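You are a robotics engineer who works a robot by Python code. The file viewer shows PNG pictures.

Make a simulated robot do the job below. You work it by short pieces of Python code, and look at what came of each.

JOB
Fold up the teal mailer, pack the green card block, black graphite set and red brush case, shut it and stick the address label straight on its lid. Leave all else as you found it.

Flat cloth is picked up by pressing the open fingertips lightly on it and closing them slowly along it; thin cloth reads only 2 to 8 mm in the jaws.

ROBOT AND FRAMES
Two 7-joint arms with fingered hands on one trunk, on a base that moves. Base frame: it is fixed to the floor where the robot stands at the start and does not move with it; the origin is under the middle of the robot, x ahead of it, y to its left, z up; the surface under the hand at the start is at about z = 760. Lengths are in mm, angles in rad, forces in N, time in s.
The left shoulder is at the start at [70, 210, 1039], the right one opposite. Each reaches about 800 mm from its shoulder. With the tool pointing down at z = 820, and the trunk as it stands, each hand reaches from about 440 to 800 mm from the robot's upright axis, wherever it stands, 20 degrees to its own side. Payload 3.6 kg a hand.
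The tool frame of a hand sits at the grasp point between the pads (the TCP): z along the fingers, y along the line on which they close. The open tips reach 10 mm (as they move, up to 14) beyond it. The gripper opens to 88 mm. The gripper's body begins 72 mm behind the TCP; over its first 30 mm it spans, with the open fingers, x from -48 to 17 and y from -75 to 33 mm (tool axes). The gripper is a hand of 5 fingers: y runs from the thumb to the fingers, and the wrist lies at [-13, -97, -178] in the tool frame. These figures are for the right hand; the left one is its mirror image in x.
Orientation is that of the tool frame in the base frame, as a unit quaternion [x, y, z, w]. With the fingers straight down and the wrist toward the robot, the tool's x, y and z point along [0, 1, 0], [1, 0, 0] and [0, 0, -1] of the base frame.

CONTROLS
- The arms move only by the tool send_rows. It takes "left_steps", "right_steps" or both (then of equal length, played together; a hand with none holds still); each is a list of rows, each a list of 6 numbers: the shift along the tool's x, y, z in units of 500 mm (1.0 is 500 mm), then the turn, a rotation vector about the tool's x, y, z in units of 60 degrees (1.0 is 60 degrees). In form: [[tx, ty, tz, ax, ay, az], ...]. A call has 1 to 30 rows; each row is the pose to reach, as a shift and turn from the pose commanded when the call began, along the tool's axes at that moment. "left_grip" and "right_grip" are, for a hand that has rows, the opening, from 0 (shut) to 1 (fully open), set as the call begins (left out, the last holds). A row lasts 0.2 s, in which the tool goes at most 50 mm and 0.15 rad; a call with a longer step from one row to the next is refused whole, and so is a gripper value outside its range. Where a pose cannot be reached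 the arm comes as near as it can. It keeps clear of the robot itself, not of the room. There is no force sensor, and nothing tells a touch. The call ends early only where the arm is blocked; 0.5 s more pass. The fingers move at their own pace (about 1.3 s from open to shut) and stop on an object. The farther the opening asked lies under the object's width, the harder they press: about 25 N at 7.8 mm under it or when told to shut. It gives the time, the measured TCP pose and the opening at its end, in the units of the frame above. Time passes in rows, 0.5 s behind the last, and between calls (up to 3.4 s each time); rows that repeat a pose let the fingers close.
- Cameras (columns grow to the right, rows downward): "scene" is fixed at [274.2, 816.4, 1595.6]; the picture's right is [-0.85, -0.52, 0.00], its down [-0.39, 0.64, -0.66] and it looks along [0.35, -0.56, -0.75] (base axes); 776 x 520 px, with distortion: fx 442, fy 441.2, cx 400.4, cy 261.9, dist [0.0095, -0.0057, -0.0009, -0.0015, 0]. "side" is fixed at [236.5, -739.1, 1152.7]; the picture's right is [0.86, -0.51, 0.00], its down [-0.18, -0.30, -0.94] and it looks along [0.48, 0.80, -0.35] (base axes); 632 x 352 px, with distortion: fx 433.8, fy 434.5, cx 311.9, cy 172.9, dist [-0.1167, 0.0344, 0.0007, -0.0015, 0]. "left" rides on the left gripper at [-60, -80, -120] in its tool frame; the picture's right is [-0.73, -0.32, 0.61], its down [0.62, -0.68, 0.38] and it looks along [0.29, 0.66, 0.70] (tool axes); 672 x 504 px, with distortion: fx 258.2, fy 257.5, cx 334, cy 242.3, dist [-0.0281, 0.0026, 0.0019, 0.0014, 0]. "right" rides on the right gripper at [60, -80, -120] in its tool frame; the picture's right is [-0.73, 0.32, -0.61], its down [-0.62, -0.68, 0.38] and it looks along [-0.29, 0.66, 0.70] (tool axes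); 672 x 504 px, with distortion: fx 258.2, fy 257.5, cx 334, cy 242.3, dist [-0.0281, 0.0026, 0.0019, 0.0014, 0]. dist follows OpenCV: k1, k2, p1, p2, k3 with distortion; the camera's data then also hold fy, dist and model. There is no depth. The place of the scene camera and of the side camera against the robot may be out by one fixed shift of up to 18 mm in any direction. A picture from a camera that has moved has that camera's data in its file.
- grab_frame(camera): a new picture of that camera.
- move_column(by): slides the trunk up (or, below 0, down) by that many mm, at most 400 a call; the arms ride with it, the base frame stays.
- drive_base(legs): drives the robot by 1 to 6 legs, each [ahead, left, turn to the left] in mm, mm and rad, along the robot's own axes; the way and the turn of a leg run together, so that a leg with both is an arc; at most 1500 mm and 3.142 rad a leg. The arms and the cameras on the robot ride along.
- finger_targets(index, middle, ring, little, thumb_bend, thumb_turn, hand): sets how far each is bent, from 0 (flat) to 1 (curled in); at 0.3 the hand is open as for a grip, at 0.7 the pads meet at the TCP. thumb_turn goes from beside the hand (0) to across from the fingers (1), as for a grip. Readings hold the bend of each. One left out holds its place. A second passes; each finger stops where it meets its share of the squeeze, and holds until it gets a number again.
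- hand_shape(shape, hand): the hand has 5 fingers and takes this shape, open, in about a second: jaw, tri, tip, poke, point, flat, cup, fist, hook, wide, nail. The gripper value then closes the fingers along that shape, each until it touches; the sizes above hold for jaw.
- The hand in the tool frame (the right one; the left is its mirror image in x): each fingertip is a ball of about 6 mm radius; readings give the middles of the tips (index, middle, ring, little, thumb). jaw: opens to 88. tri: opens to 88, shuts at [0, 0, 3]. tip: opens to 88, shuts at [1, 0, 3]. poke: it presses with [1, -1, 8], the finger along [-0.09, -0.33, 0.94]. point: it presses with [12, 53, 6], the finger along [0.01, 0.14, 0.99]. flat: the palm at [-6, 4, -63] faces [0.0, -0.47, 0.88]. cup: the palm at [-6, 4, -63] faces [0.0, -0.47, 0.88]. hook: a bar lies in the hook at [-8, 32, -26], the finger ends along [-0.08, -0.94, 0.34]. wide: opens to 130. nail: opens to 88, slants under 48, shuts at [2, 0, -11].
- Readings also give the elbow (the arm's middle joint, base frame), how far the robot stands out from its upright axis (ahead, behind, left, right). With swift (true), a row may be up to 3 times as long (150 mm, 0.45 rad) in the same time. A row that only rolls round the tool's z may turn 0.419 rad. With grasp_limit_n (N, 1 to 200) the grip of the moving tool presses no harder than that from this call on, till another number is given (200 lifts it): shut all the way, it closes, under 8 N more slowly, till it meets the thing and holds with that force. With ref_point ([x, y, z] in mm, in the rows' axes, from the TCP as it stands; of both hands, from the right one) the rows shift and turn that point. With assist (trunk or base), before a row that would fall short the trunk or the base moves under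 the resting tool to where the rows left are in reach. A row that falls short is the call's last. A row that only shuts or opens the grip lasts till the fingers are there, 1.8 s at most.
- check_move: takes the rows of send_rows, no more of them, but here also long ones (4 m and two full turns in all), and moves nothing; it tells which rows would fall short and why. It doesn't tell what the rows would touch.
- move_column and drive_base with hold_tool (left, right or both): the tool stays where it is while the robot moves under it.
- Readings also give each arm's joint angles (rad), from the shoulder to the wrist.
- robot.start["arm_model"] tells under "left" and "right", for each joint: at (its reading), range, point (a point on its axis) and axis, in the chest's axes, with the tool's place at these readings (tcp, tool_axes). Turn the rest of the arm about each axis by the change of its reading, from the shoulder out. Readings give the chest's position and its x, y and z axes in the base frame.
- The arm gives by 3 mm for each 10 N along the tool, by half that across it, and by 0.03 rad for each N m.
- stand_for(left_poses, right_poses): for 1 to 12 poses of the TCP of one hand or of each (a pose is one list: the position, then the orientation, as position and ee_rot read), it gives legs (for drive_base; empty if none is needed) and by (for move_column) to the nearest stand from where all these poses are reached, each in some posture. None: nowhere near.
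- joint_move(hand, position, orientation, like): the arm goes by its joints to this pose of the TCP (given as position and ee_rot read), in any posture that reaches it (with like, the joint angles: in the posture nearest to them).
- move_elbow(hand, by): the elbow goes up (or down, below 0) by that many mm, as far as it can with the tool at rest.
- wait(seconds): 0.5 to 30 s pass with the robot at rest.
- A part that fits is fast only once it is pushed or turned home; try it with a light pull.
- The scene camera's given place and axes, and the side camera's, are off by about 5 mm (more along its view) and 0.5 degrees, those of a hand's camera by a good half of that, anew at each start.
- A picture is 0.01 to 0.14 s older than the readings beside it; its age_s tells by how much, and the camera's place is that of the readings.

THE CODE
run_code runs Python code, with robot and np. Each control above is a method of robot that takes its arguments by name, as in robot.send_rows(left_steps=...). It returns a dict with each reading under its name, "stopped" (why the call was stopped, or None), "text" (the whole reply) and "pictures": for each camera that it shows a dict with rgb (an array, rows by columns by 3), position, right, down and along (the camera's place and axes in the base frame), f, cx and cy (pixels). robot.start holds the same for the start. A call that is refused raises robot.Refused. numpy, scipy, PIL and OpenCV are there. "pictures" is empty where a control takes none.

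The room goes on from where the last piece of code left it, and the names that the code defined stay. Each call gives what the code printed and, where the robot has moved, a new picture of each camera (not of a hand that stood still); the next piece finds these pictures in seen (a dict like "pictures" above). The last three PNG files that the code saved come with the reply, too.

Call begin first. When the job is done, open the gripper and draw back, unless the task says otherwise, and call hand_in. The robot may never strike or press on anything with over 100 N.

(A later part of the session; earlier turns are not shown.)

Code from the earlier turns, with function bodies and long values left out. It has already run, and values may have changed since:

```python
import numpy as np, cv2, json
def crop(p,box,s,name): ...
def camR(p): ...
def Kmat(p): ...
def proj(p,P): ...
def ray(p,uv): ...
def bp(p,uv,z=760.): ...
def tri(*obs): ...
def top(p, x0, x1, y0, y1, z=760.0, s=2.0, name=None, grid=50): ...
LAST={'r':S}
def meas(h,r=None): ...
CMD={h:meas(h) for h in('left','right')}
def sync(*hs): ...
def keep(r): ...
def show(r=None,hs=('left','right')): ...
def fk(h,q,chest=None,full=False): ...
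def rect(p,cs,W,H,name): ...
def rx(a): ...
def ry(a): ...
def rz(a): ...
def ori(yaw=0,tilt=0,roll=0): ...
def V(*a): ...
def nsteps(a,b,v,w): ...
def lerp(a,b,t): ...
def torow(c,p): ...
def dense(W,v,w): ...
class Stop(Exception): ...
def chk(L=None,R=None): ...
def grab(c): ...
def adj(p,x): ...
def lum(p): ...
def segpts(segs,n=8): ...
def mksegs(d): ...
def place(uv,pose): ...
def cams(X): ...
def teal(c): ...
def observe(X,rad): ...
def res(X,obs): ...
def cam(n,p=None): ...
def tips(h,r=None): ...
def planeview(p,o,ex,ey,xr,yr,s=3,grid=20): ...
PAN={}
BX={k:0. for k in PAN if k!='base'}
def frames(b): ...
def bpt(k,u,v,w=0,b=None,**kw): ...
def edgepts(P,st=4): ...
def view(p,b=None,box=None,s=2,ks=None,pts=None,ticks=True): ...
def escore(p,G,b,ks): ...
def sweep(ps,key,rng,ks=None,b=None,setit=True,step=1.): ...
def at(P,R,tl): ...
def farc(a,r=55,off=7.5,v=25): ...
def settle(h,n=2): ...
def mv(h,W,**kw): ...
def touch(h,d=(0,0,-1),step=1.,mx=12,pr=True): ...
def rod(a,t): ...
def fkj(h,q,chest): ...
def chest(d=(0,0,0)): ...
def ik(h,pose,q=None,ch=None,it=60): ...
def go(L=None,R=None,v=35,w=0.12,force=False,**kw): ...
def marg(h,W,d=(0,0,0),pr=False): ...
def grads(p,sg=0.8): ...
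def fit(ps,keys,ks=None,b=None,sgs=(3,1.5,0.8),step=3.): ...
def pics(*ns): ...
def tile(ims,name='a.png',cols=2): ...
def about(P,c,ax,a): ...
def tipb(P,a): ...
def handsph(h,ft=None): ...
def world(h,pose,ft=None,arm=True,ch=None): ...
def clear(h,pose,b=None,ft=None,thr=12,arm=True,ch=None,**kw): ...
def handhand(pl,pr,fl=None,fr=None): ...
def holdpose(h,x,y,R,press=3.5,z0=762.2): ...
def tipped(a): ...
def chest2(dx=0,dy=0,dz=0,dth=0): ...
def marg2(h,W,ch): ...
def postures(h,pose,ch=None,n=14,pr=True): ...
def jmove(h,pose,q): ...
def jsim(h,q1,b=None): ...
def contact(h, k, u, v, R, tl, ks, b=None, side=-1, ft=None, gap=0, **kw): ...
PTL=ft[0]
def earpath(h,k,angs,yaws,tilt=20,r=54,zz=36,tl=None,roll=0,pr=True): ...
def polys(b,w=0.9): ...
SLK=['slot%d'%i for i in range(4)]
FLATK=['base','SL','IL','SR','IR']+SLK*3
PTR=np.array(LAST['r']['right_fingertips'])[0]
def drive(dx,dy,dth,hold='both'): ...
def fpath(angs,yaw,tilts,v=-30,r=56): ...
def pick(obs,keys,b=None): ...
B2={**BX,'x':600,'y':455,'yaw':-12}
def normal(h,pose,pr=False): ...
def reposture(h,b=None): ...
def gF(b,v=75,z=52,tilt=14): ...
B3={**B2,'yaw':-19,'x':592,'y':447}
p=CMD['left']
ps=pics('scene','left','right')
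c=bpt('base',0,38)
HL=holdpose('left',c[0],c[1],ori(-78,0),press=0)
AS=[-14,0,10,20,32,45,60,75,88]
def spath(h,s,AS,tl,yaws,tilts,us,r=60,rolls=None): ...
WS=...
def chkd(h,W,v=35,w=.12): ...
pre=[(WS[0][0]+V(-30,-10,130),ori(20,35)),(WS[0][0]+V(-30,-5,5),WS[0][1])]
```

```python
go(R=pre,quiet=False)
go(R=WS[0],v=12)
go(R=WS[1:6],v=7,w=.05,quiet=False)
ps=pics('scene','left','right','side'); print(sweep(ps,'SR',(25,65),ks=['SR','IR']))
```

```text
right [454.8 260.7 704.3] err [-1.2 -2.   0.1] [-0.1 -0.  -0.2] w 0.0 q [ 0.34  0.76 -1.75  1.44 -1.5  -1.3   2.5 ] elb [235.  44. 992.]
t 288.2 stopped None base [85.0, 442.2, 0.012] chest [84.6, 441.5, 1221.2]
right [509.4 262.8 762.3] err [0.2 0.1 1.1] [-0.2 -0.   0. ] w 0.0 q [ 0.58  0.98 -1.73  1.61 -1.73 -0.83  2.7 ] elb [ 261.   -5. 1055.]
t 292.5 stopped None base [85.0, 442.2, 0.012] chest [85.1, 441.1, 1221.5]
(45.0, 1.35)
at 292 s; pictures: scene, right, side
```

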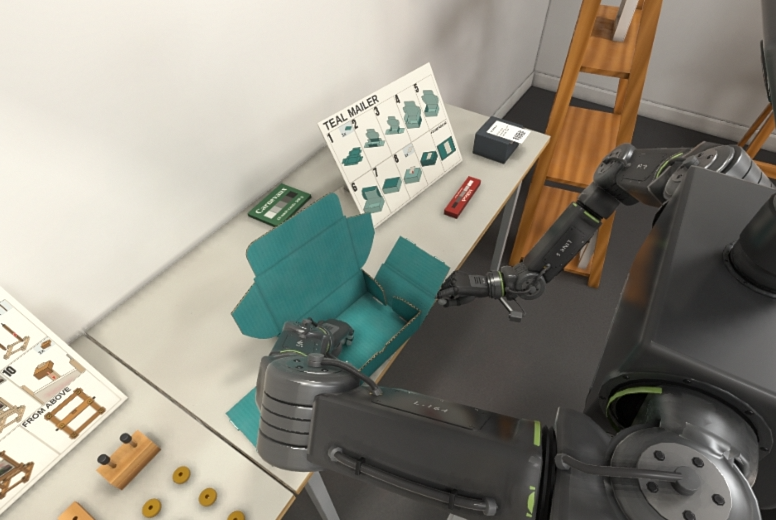

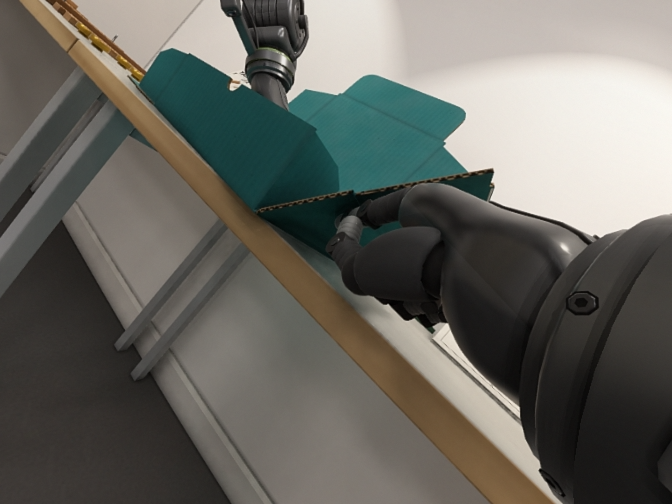

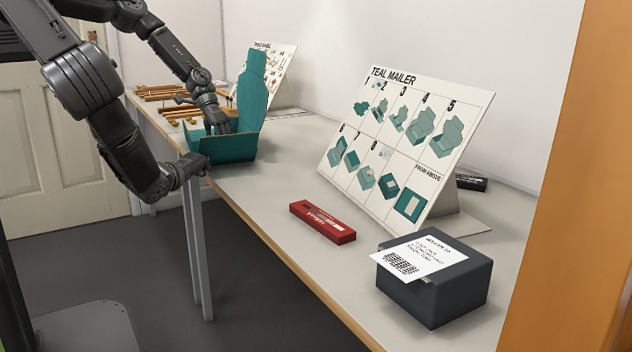

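```python
go(R=WS[6:],v=7,w=.05,quiet=False)
ps=pics('scene','left','side'); print(sweep(ps,'SR',(70,100),ks=['SR','IR']))
go(R=[WS[7],WS[6],WS[5],(WS[5][0]+V(-25,-50,0),WS[5][1])],v=14)
ps=pics('scene','left','right','side'); print(sweep(ps,'SR',(40,80),ks=['SR','IR']),fit(ps[:3],['x','y','yaw'],ks=['base','SL','IL','F','B','lid','SR','IR']+SLK*3,sgs=(1.5,.8)))
tile([view(ps[1],BX,(170,0,570,350),2),view(ps[0],BX,(220,190,480,490),2.4)])
```

```text
Traceback (most recent call last):
  File "code58", line 2, in <module>
    go(R=WS[6:],v=7,w=.05,quiet=False)
    ~~^^^^^^^^^^^^^^^^^^^^^^^^^^^^^^^^
  File "code11", line 35, in go
    if not t.startswith('every row is in reach'): raise Stop('precheck: '+t[:900])
                                                  ^^^^^^^^^^^^^^^^^^^^^^^^^^^^^^^^
Stop: precheck: right hand would fall short: row 9, 10, 11, 12, 13 (row 9: joint 3, 7 at its end (1 is at the shoulder); short by 7.0 mm and 0.052 rad; another posture of the arm reaches the last pose; with assist the robot looks for a place from which the rows are in reach)
right fingertips at the last pose, as now bent (base frame): [[565.0, 326.0, 818.0], [551.0, 251.0, 833.0], [561.0, 242.0, 836.0], [569.0, 235.0, 839.0], [547.0, 297.0, 827.0]]
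at 292 s; pictures: scene, side
```

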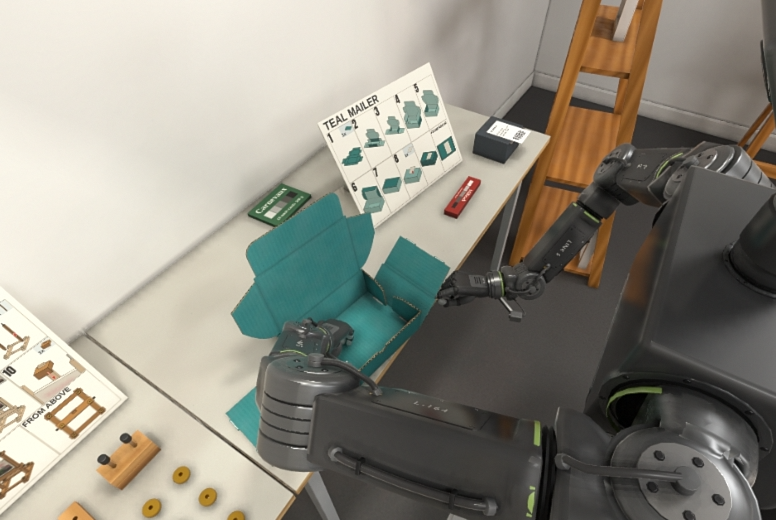

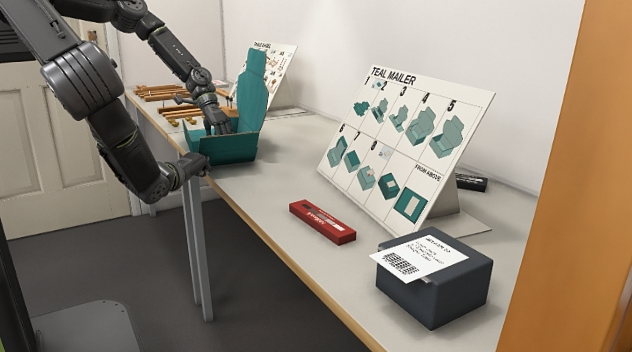

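```python
WS2=spath('right',-1,[60,75,88],PTR,[45,45,45],[38,30,24],[-48,-42,-36])
print(chkd('right',WS2,7,.05))
go(R=WS2,v=7,w=.05,quiet=False)
ps=pics('scene','left','side'); print(sweep(ps,'SR',(70,100),ks=['SR','IR']))
go(R=[WS2[1],WS2[0],(WS2[0][0]+V(-20,-25,-8),WS2[0][1]),(WS2[0][0]+V(-45,-70,0),WS2[0][1])],v=14)
ps=pics('scene','left','right','side'); print(sweep(ps,'SR',(40,80),ks=['SR','IR']),fit(ps[:3],['x','y','yaw'],ks=['base','SL','IL','F','B','lid','SR','IR']+SLK*3,sgs=(1.5,.8)))
tile([view(ps[1],BX,(170,0,570,350),2),view(ps[0],BX,(220,190,480,490),2.4)])
```

```text
60 [510. 271. 777.] {'index:SR': 3, 'index:TR': 7}
75 [515. 281. 791.] {'index:SR': 2}
88 [521. 292. 800.] {'index:SR': 2}
[0.5, 0.63, 0.57]
every row is in reach
right [520.3 290.7 800.3] err [-0.4 -0.8  0.8] [ 0.2 -0.1 -0.2] w 0.0 q [ 0.83  1.05 -1.76  1.95 -0.73 -0.5   1.85] elb [ 288.  -20. 1098.]
t 294.9 stopped None base [85.0, 442.2, 0.012] chest [84.8, 441.3, 1221.5]
(90.0, 1.28)
(54.0, 1.32) {'x': 614.4, 'y': 448.1, 'yaw': -10.2}
at 298 s; pictures: scene, right, side, a.png
```

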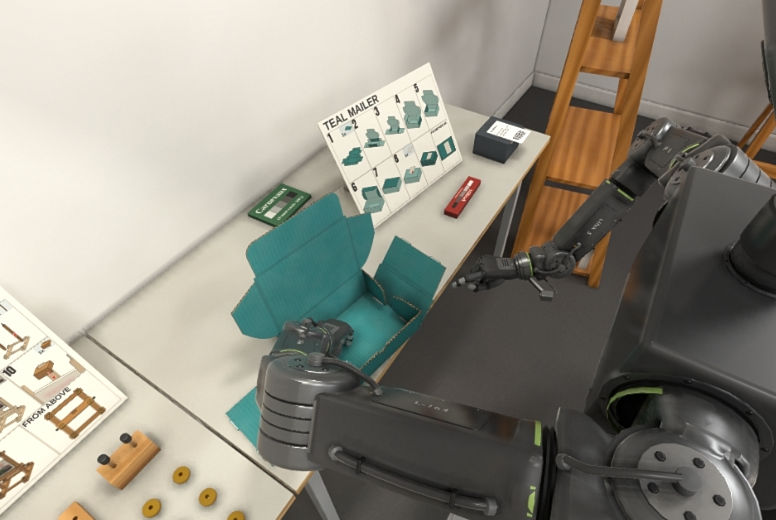

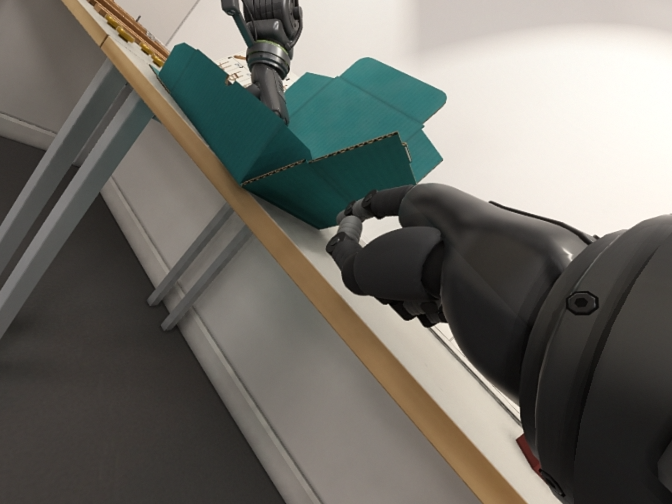

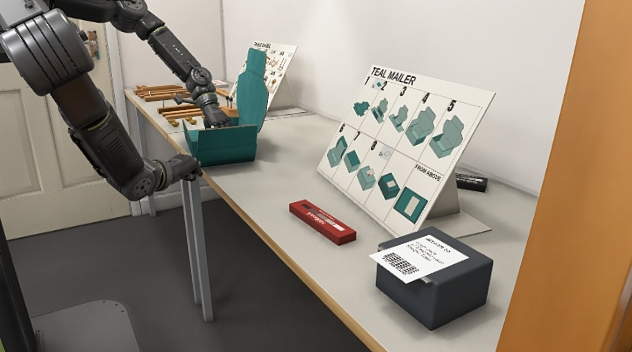

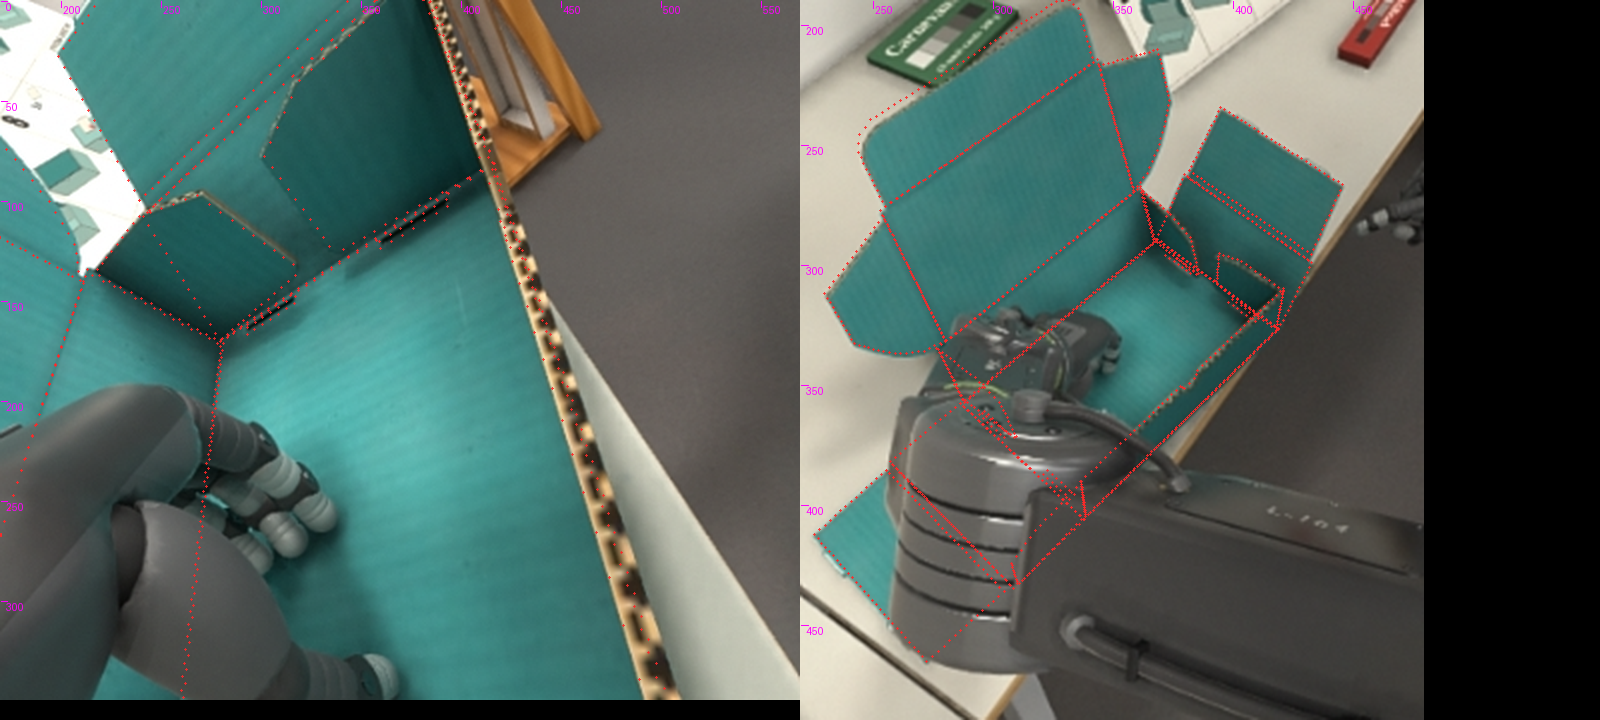

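```python
BX.update(x=613.3,y=449.8)
def jawft(h,w):
    a=w/2+5.8; ft=np.array([[5,a,3],[-9,a,2.6],[-23,a,-.3],[-36,a+1,-10-w*.07],[0,-a,1.7]]); 
    return ft*V(1 if h=='right' else -1,1,1)
def rollpose(h,s,th,S=90,tilt=None,w=None,ri=49,u0=-8,zt=None):
    n='L' if s>0 else 'R'; kw={'S'+n:S,'T'+n:th/2,'I'+n:th/2}
    F=bpt('I'+n,u0,s*(201.5+ri),-7.2,**kw)
    if w is None:
        Tm=bpt('base',u0,s*(121.5+7.2),zt); d=F-Tm; w=np.linalg.norm(d)-11.6; tilt=np.degrees(np.arcsin(d[2]/np.linalg.norm(d)))
    R=ori(BX['yaw']-s*90,tilt); return at(F,R,V(0,w/2+5.8,2.6)),w,kw,tilt
def rollplan(h,s):
    out=[]
    for th,S_,tilt in((0,44,42),(0,54,42),(5,68,38),(15,80,34),(25,90,30),(45,90,26),(65,90,24)):
        out.append(rollpose(h,s,th,S_,tilt,56))
    for th,zt in((85,60),(100,57),(115,52),(130,46),(142,39),(154,33),(165,28),(174,26),(180,25)):
        out.append(rollpose(h,s,th,zt=zt))
    return out
RP=rollplan('right',-1)
for p,w,kw,t in RP: print(p[0].round(),round(w),round(t),list(kw.values())[:2],clear('right',p,ft=jawft('right',w),thr=6,arm=False,**kw),handhand(meas('left'),p,fr=jawft('right',w))[0])
print(marg('right',[p[0] for p in RP]))
postures('right',RP[0][0]); postures('right',RP[-1][0]);
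```

```text
[562. 209. 825.] 56 42 [44, 0.0] {'middle:IR': -6, 'index:IR': -5, 'ring:IR': -5, 'little:IR': -3} 210
[565. 225. 841.] 56 42 [54, 0.0] {'middle:IR': -4, 'index:IR': -2, 'ring:IR': -2, 'little:IR': 1} 198
[570. 254. 862.] 56 38 [68, 2.5] {'index:IR': 0, 'middle:IR': 0, 'ring:IR': 1, 'little:IR': 5} 175
[576. 287. 873.] 56 34 [80, 7.5] {'index:IR': 0, 'middle:IR': 0, 'ring:IR': 2} 146
[581. 317. 874.] 56 30 [90, 12.5] {'index:IR': 0, 'middle:IR': 0, 'ring:IR': 3} 117
[584. 332. 868.] 56 26 [90, 22.5] {'index:IR': 0, 'middle:IR': 0, 'ring:IR': 3} 98
[586. 344. 856.] 56 24 [90, 32.5] {'index:IR': 0, 'middle:IR': 0, 'ring:IR': 3} 81
[588. 353. 839.] 55 26 [90, 42.5] {'index:IR': 0, 'middle:IR': 0, 'thumb:SR': 1, 'ring:IR': 3, 'thumb:eFR': 5, 'thumb:TR': 6} 68
[588. 354. 831.] 53 17 [90, 50.0] {'index:IR': 0, 'middle:IR': 0, 'thumb:SR': 1, 'ring:IR': 3, 'thumb:eFR': 5, 'thumb:TR': 5} 62
[588. 354. 822.] 49 10 [90, 57.5] {'thumb:SR': 0, 'index:IR': 0, 'middle:IR': 0, 'ring:IR': 3, 'thumb:eFR': 5, 'thumb:TR': 5} 58
[588. 352. 812.] 44 4 [90, 65.0] {'thumb:SR': 0, 'index:IR': 0, 'middle:IR': 0, 'ring:IR': 2, 'thumb:eFR': 5, 'thumb:TR': 5} 58
[587. 349. 804.] 38 3 [90, 71.0] {'thumb:SR': 0, 'index:IR': 0, 'middle:IR': 0, 'ring:IR': 2, 'thumb:eFR': 5} 57
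[586. 345. 798.] 30 1 [90, 77.0] {'thumb:SR': 0, 'index:IR': 0, 'middle:IR': 0, 'ring:IR': 1, 'thumb:eFR': 5} 59
[586. 341. 793.] 22 2 [90, 82.5] {'thumb:SR': 0, 'index:IR': 0, 'middle:IR': 0, 'ring:IR': 1, 'little:IR': 4, 'thumb:eFR': 5} 64
[585. 337. 790.] 14 0 [90, 87.0] {'ring:eBR': -1, 'thumb:SR': 0, 'index:IR': 0, 'middle:IR': 0, 'ring:IR': 1, 'little:eBR': 2, 'middle:eBR': 3, 'little:IR': 3, 'thumb:eFR': 5} 68
[585. 335. 789.] 9 -1 [90, 90.0] {'ring:eBR': -5, 'little:eBR': -3, 'thumb:SR': 0, 'index:IR': 0, 'ring:IR': 0, 'middle:IR': 0, 'middle:eBR': 1, 'little:IR': 2, 'index:eFR': 3} 71
[-1.0, -1.0, -1.0, -1.0, -1.0, -1.0, -1.0, -1.0, -1.0, -1.0, -1.0, -1.0, -1.0, -1.0, -1.0, -1.0]
right 0.23 [ 0.9   0.9  -1.65  1.02  0.03  1.19  0.86] elb [ 323.   11. 1088.]
right 0.18 [ 1.19  0.83 -2.24  1.02 -2.67 -1.24 -2.5 ] elb [ 358.   24. 1122.]
right 0.13 [ 0.47  0.79 -0.75  1.02  2.5  -1.28 -1.96] elb [ 280.   30. 1026.]
right 0.79 [ 1.13  0.67 -1.73  1.4   1.82 -0.63 -0.92] elb [ 390.   68. 1108.]
right 0.66 [ 0.97  0.67 -1.48  1.4  -1.5   0.76  2.26] elb [ 373.   67. 1079.]
right 0.59 [ 1.28  0.63 -1.97  1.4  -1.1   0.51  2.14] elb [ 406.   76. 1136.]
at 298 s; pictures: none, as the robot has not moved
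```

```python
go(R=(V(470,170,900),ori(35,30)))
keep(robot.hand_shape(shape='jaw',hand='right')); go(R=[CMD['right']]*2,rg=56/88)
p0=RP[0][0]; pre=(p0[0]+V(-25,-35,60),ori(75,36))
P=postures('right',pre); q=[o[1] for o in P if abs(o[1][4])<1.3 and o[1][5]>0 and 0<o[1][6]<2.2][0]
s=jsim('right',q); print(s)
if not s[0] or min(s[0].values())>25:
    jmove('right',pre,q); print(LAST['r']['right_fingertips']); print(chkd('right',[(p0[0]+V(-5,-25,0),p0[1])]+[p[0] for p in RP],20,.08))
```

```text
right 0.46 [ 1.06  1.21 -1.74  1.43 -0.02  0.96  0.97] elb [ 274.  -44. 1152.]
right 0.44 [ 0.7   1.2  -1.24  1.43 -0.27  0.98  1.14] elb [ 254.  -43. 1123.]
right 0.3 [ 0.23  1.02 -0.49  1.43  2.41 -1.12 -1.71] elb [ 223.  -21. 1059.]
right 0.08 [ 1.52  1.11 -2.4   1.43 -2.79 -0.99 -2.42] elb [ 310.  -32. 1192.]
({'index:IR': 42, 'middle:IR': 43, 'ring:table': 47, 'ring:IR': 47}, array([469., 121., 807.]), array([537., 174., 901.]))
right [537.5 173.6 886.5] err [ 0.5 -0.3  1.2] [-0.1 -0.1  0.1] w 56.7 q [ 1.    1.22 -1.65  1.45 -0.06  0.96  1.  ] elb [ 271.  -43. 1150.]
t 303.9 stopped None base [85.0, 442.2, 0.012] chest [85.3, 440.8, 1221.9]
[[5.0, 33.8, 2.8], [-9.0, 34.1, 3.1], [-22.4, 34.6, -0.3], [-36.1, 35.6, -11.3], [-0.5, -33.8, 3.3]]
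every row is in reach
at 304 s; pictures: scene, right, side
```

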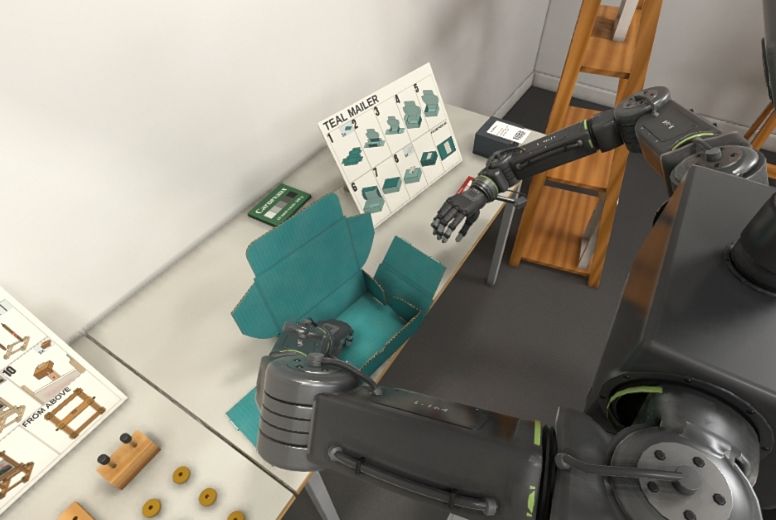

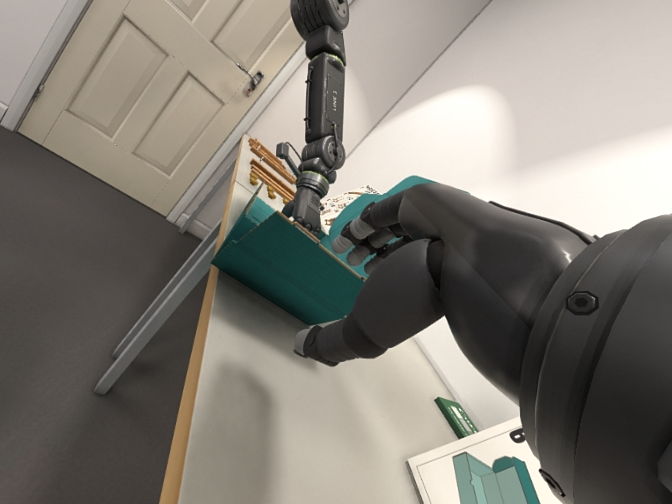

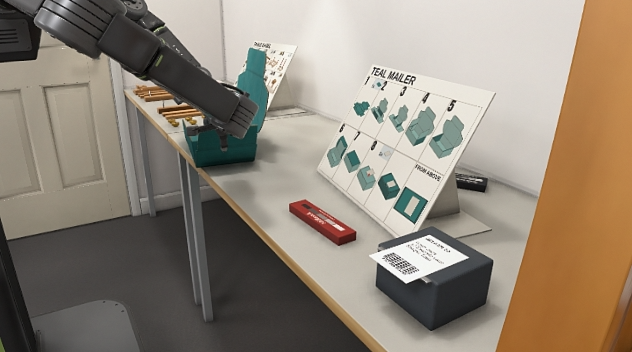

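```python
go(R=[(p0[0]+V(-5,-30,0),p0[1])],v=20)
go(R=[p[0] for p in RP[:8]],v=7,w=.05,quiet=False)
ps=pics('scene','left','right','side'); BX.update(RP[7][2])
tile([view(ps[1],BX,(170,0,570,350),2),view(ps[2],BX,(100,100,500,450),2)]); show(hs=['left'])
```

```text
right [587.5 352.4 839.4] err [-0.3 -0.4  0.6] [ 0.  -0.  -0.2] w 57.1 q [ 1.16  0.77 -1.82  1.41 -0.23  0.56  1.23] elb [ 376.   42. 1118.]
t 313.6 stopped None base [85.0, 442.2, 0.012] chest [85.5, 441.9, 1219.9]
left [620.8 488.2 772.6] err [ 1.4 -0.5  8.1] [-0.2 -0.3  0.2] w 45.0 q [ 1.43  0.25 -2.38  1.12 -0.2   0.37  1.62] elb [ 448.  714. 1155.]
t 313.6 stopped None base [85.0, 442.2, 0.012] chest [85.5, 441.9, 1219.9]
at 314 s; pictures: scene, right, side, a.png
```

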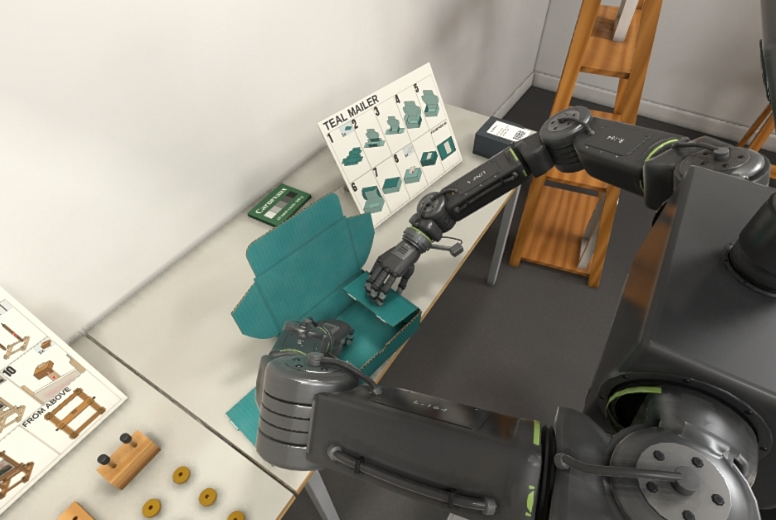

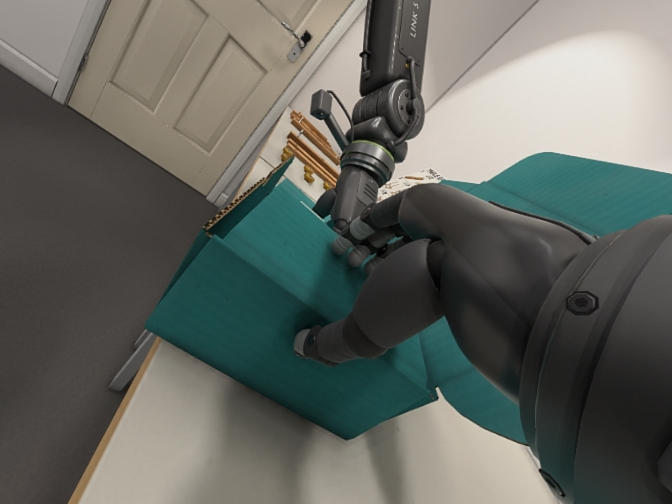

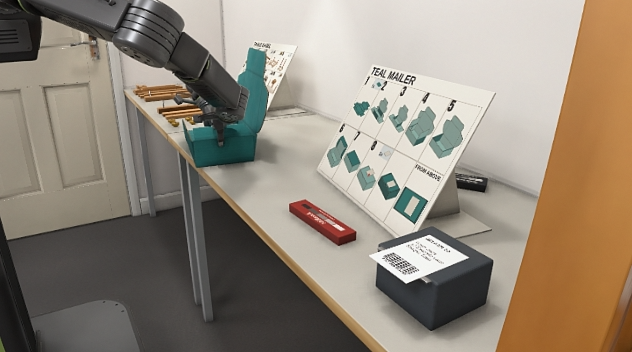

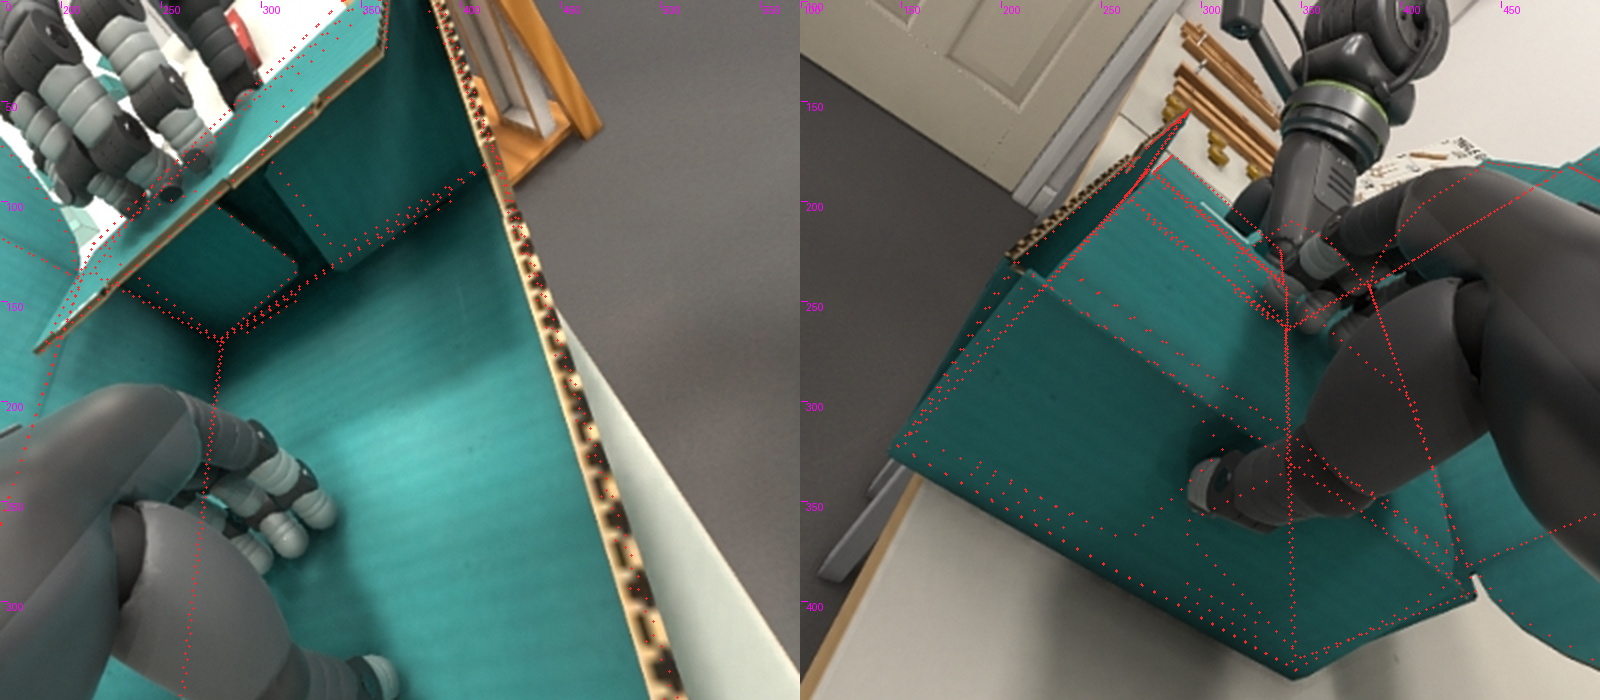

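```python
def rollsteps(h,RP,idx,dw=1.5):
    for i in idx:
        p,w,kw,t=RP[i]
        r=mv(h,[p],v=5,w=.05,**{('lg' if h=='left' else 'rg'):(w+dw)/88},lim=22)
        print(i,round(w),r[h+'_grip_width'],(meas(h)[0]-CMD[h][0]).round(1),r[h+'_bend']); BX.update(kw)
rollsteps('right',RP,range(8,13))
ps=pics('scene','left','right','side')
tile([view(ps[1],BX,(170,0,570,350),2,ks=['IR','base']),view(ps[2],BX,(100,100,500,450),2,ks=['SR','TR'])])
```

```text
8 53 51.8 [0.9 0.1 1.7] [0.46, 0.47, 0.51, 0.51, 0.46, 1.0]
9 49 51.8 [ 0.2 -0.6  0.6] [0.47, 0.46, 0.47, 0.47, 0.46, 0.99]
10 44 41.1 [-0.6 -0.5  1.6] [0.52, 0.51, 0.53, 0.56, 0.51, 1.0]
11 38 35.4 [-0.3 -0.4  3.2] [0.54, 0.53, 0.54, 0.58, 0.55, 1.0]
12 30 34.5 [-0.4  0.9  4. ] [0.55, 0.54, 0.55, 0.58, 0.55, 1.0]
at 319 s; pictures: scene, right, side, a.png
```

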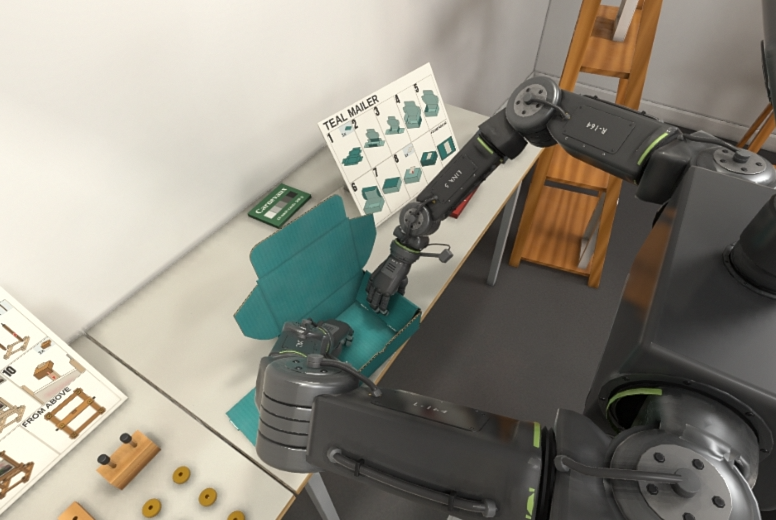

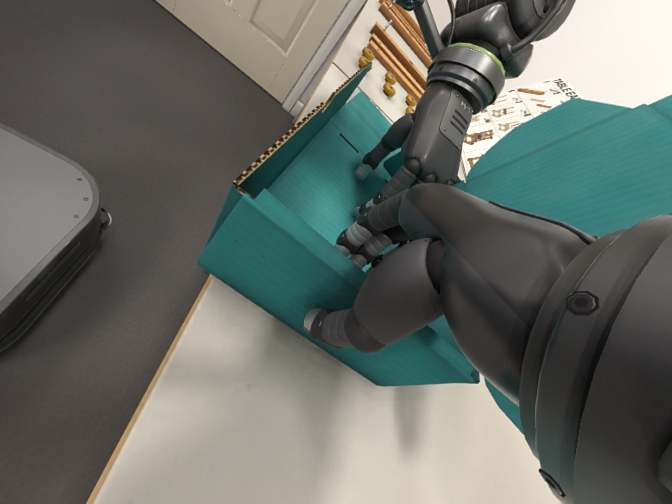

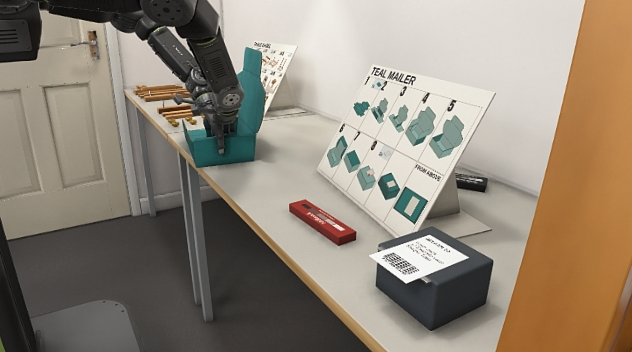

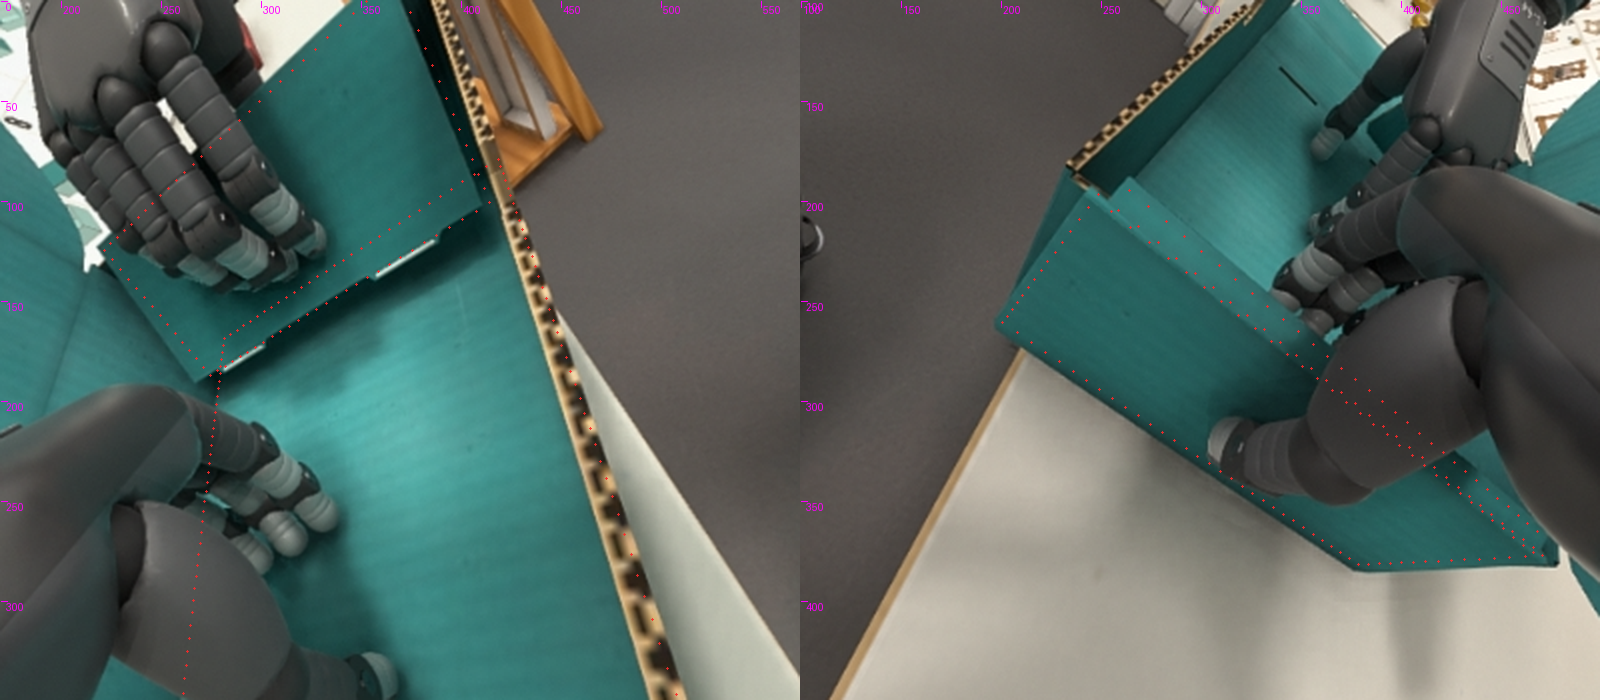

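```python
rollsteps('right',RP,range(13,16),dw=0)
go(R=[CMD['right']]*3,rg=0.0,lim=25,quiet=False)
ps=pics('scene','left','right','side')
tile([view(ps[1],None,(190,20,440,240),3),view(ps[2],BX,(100,100,500,450),2,ks=['SR','TR'])])
```

```text
13 22 33.1 [-1.1  2.9  6.1] [0.55, 0.54, 0.56, 0.58, 0.57, 1.0]
14 14 34.3 [-0.3  5.3  7. ] [0.54, 0.53, 0.55, 0.58, 0.56, 1.0]
15 9 35.4 [-0.1  5.   6.6] [0.53, 0.52, 0.54, 0.58, 0.56, 1.0]
right [584.4 339.4 795.1] err [-0.2  4.5  6.2] [ 0.9 -0.2  0.3] w 35.6 q [ 1.52  0.51 -2.38  1.43 -0.4   0.33  1.69] elb [ 438.  104. 1186.]
t 327.9 stopped None base [85.0, 442.2, 0.012] chest [85.2, 442.9, 1220.3]
at 329 s; pictures: scene, right, side, a.png
```

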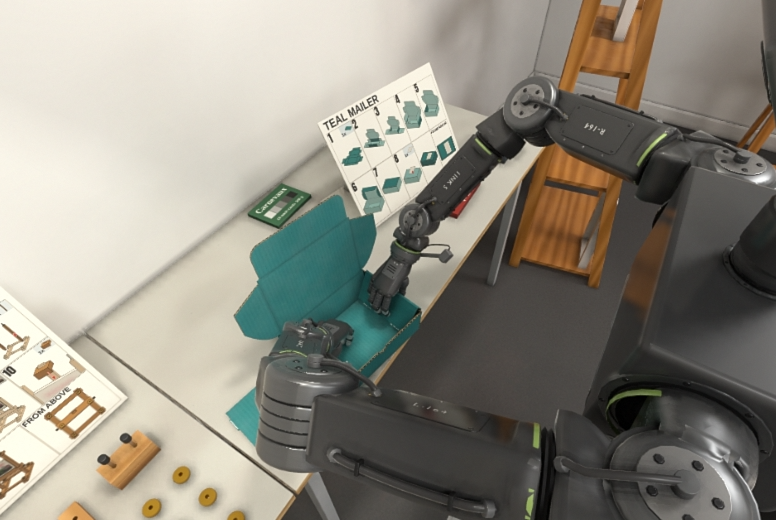

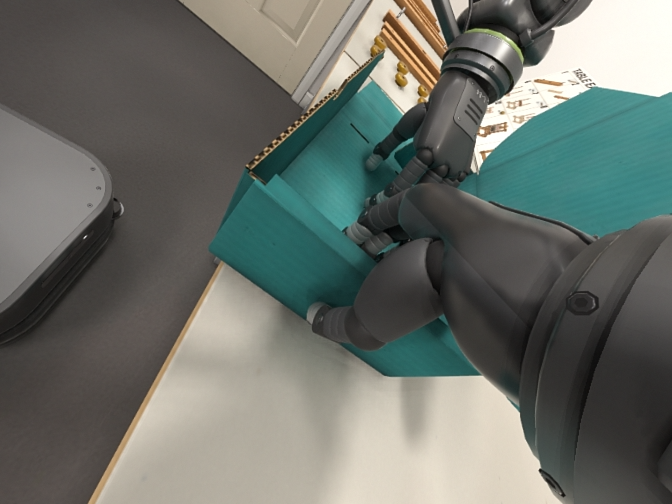

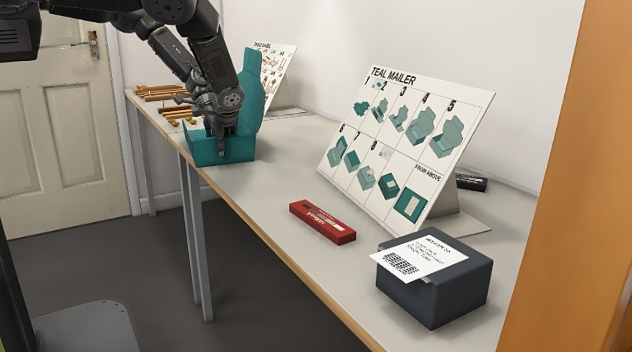

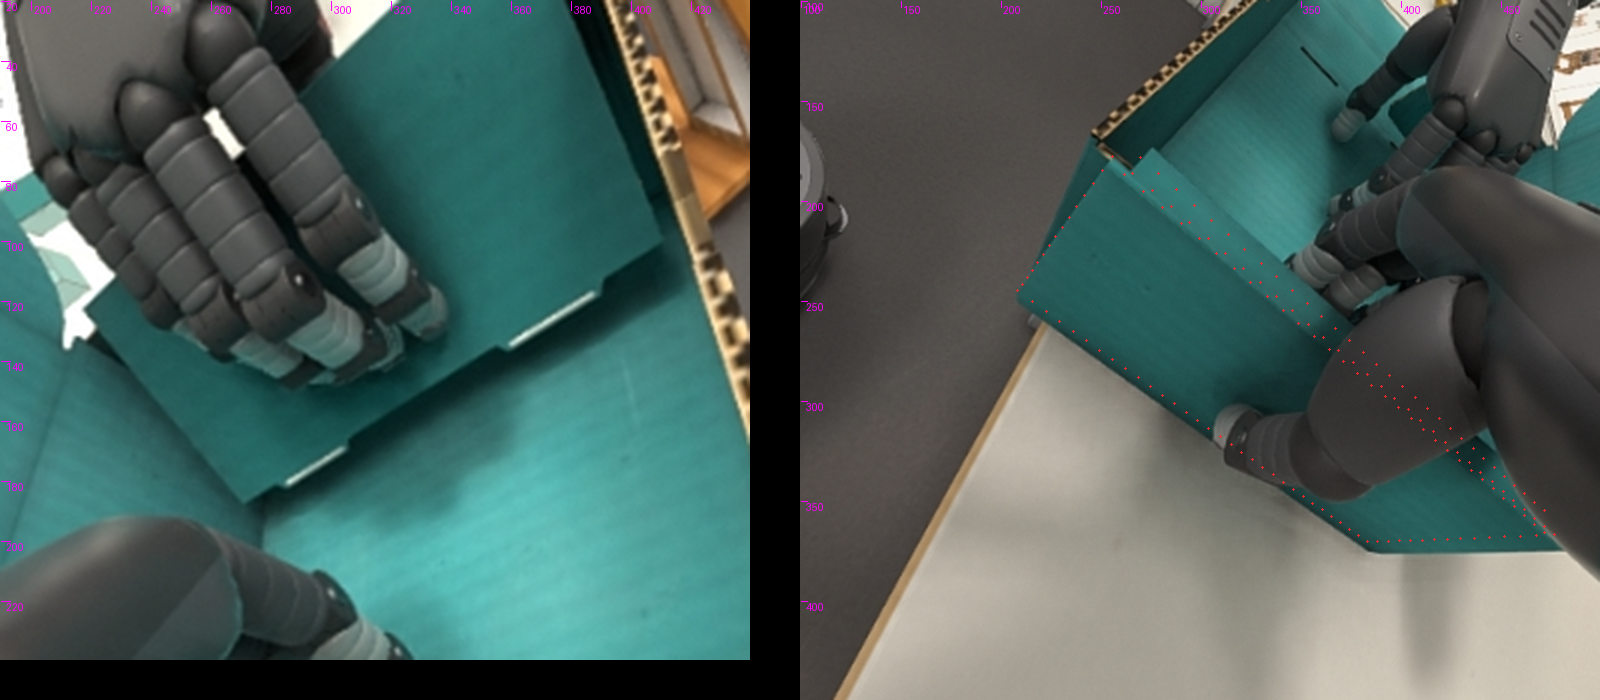

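```python
print(sweep(ps[:1],'B',(70,95),ks=['lid','dR','dL'],step=.5),sweep(ps[1:3],'F',(75,100),ks=['F'],step=.5))
p,w,kw,t=RP[10]
go(R=[RP[12][0],RP[11][0],p],rg=46/88,v=6,quiet=False); BX.update(kw)
go(L=(CMD['left'][0]+V(0,0,18),None),v=5)
go(L=[(CMD['left'][0]+V(-10,10,100),None),(V(640,700,930),ori(-85,15))],quiet=False)
keep(robot.hand_shape(shape='point',hand='left')); go(L=[CMD['left']]*2,lg=1)
ps=pics('scene','left','right','side'); print(fit(ps[:3],['x','y','yaw'],ks=['base','SL','IL','F','SR']+SLK*3,sgs=(1.5,.8)),sweep(ps[:2],'B',(70,95),ks=['lid','dR','dL','eBL'],step=.5))
def lidpush(a,v=150,u=245,yaw=-88,tilt=15,**kw): return at(bpt('lid',u,v,-7.2,B=a,lid=0),ori(BX['yaw']+yaw,tilt),PTL)
W=[lidpush(72,205),lidpush(72),lidpush(85),lidpush(98)]
print(marg('left',W),chkd('left',W)); print(clear('left',W[1],thr=15),clear('left',W[3],B=91,lid=7,dL=10,thr=15))
view(ps[1],BX,(250,50,650,400),2).save('a.png')
```

```text
(81.5, 2.06) (86.0, 1.58)
right [588.2 352.  812. ] err [ 0.6  0.5 -0.3] [ 0.1  0.  -0.1] w 47.2 q [ 1.5   0.56 -2.3   1.46 -0.39  0.34  1.64] elb [ 428.   92. 1185.]
t 333.1 stopped None base [85.0, 442.2, 0.012] chest [86.0, 441.0, 1220.5]
left [640.  699.9 931. ] err [ 0.  -0.1  1. ] [-0.1 -0.   0.1] w 43.6 q [ 1.58  0.84 -2.1   1.13 -0.29  1.06  1.35] elb [ 373.  866. 1203.]
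t 337.7 stopped None base [85.0, 442.2, 0.012] chest [89.4, 443.8, 1216.1]
{'x': 615.7, 'y': 455.2, 'yaw': -10.8} (82.0, 1.45)
[-1.0, -1.0, -1.0, -1.0] left hand would fall short: row 2, 3, 4, 5, 6, 7, 8, 9, 10, 11 (row 2: joint 6 at its end (1 is at the shoulder); short by 16.0 mm and 0.017 rad; no clear posture reaches the last pose from here; it does with the base 100.0 mm ahead and 0.0 to the left; it does with the tool turned by [0.314, -0.419
{} {'index:dL': -1, 'thumb:dL': 5}
at 340 s; pictures: scene, right, left, side, a.png
```

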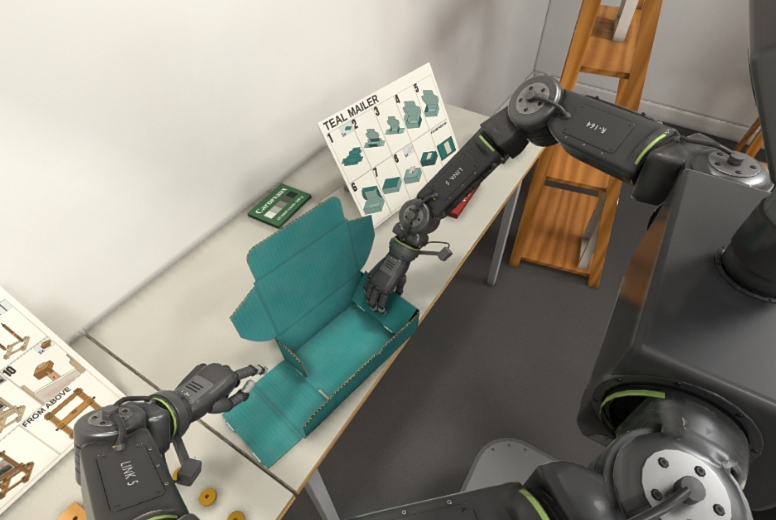

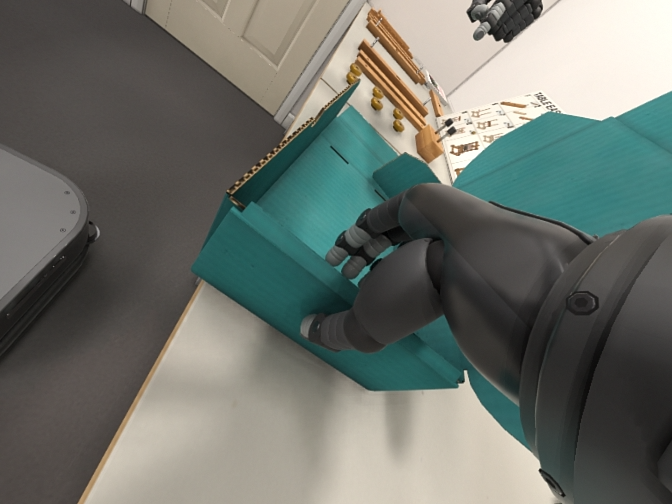

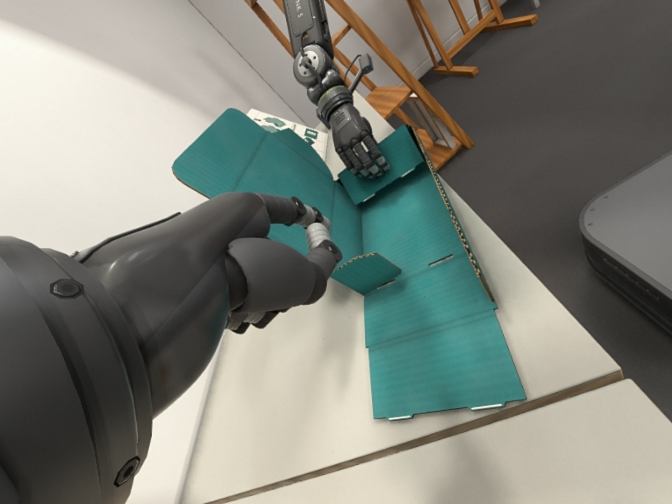

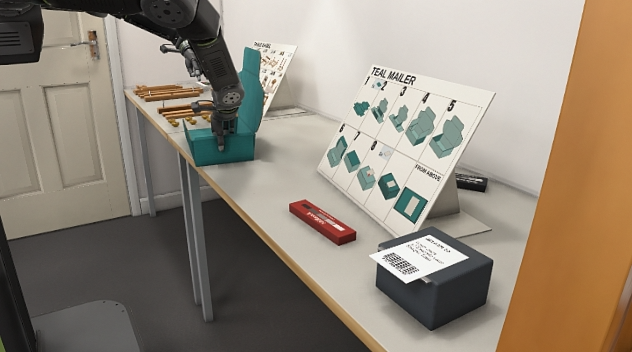

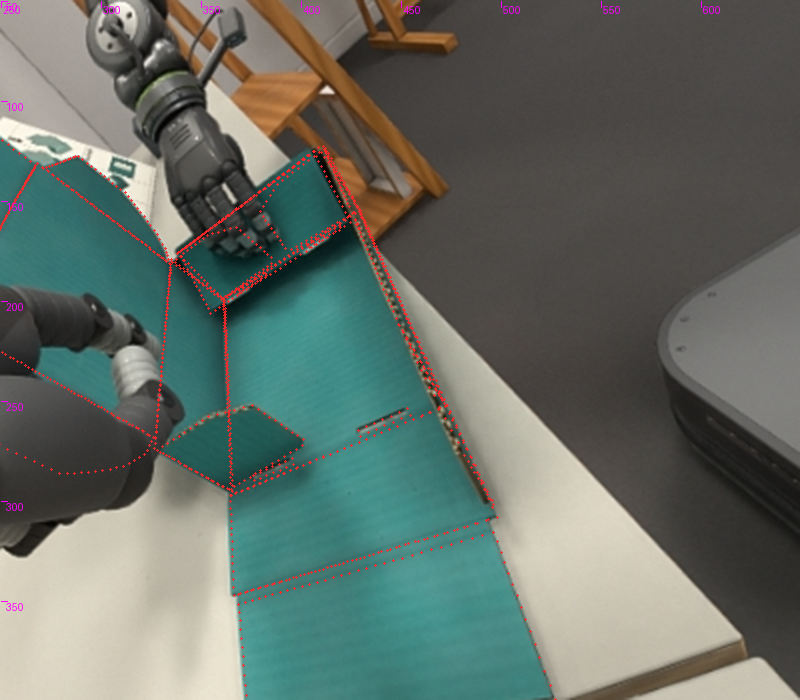

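```python
print(fit(ps[1:2],['x','y','yaw'],ks=['base','SL','IL','F','eBL']+SLK*3,sgs=(1.5,.8)),sweep(ps[1:2],'eBL',(80,105)))
def earpress(a,yaw,tilt,r=40,back=13,gap=0):
    R=ori(BX['yaw']+yaw,tilt); tl=PTL-V(0,.25,.97)*back
    return at(bpt('eBL',78.5+68.8,118.5+r,0,B=a)+V(0,0,6.3+gap),R,tl)
for yaw,tilt in((-60,50),(-70,45),(-45,50),(-60,40)):
    W=[earpress(82,yaw,tilt,gap=25),earpress(82,yaw,tilt),earpress(91,yaw,tilt)]
    print(yaw,tilt,chkd('left',W)[:120],clear('left',W[2],B=91,thr=8))
```

```text
{'x': 617.1, 'y': 455.7, 'yaw': -10.5} (92.0, 1.31)
-60 50 left hand would fall short: row 6, 7, 8 (row 6: joint 6 at its end (1 is at the shoulder); short by 14.0 mm and 0.052 ra {'index:eBL': -1}
-70 45 left hand would fall short: row 4, 5, 6, 7 (row 4: joint 6 at its end (1 is at the shoulder); short by 12.0 mm and 0.035 {'index:eBL': -2}
-45 50 every row is in reach {'index:eBL': -3}
-60 40 every row is in reach {'index:eBL': -2}
at 340 s; pictures: scene, side
```

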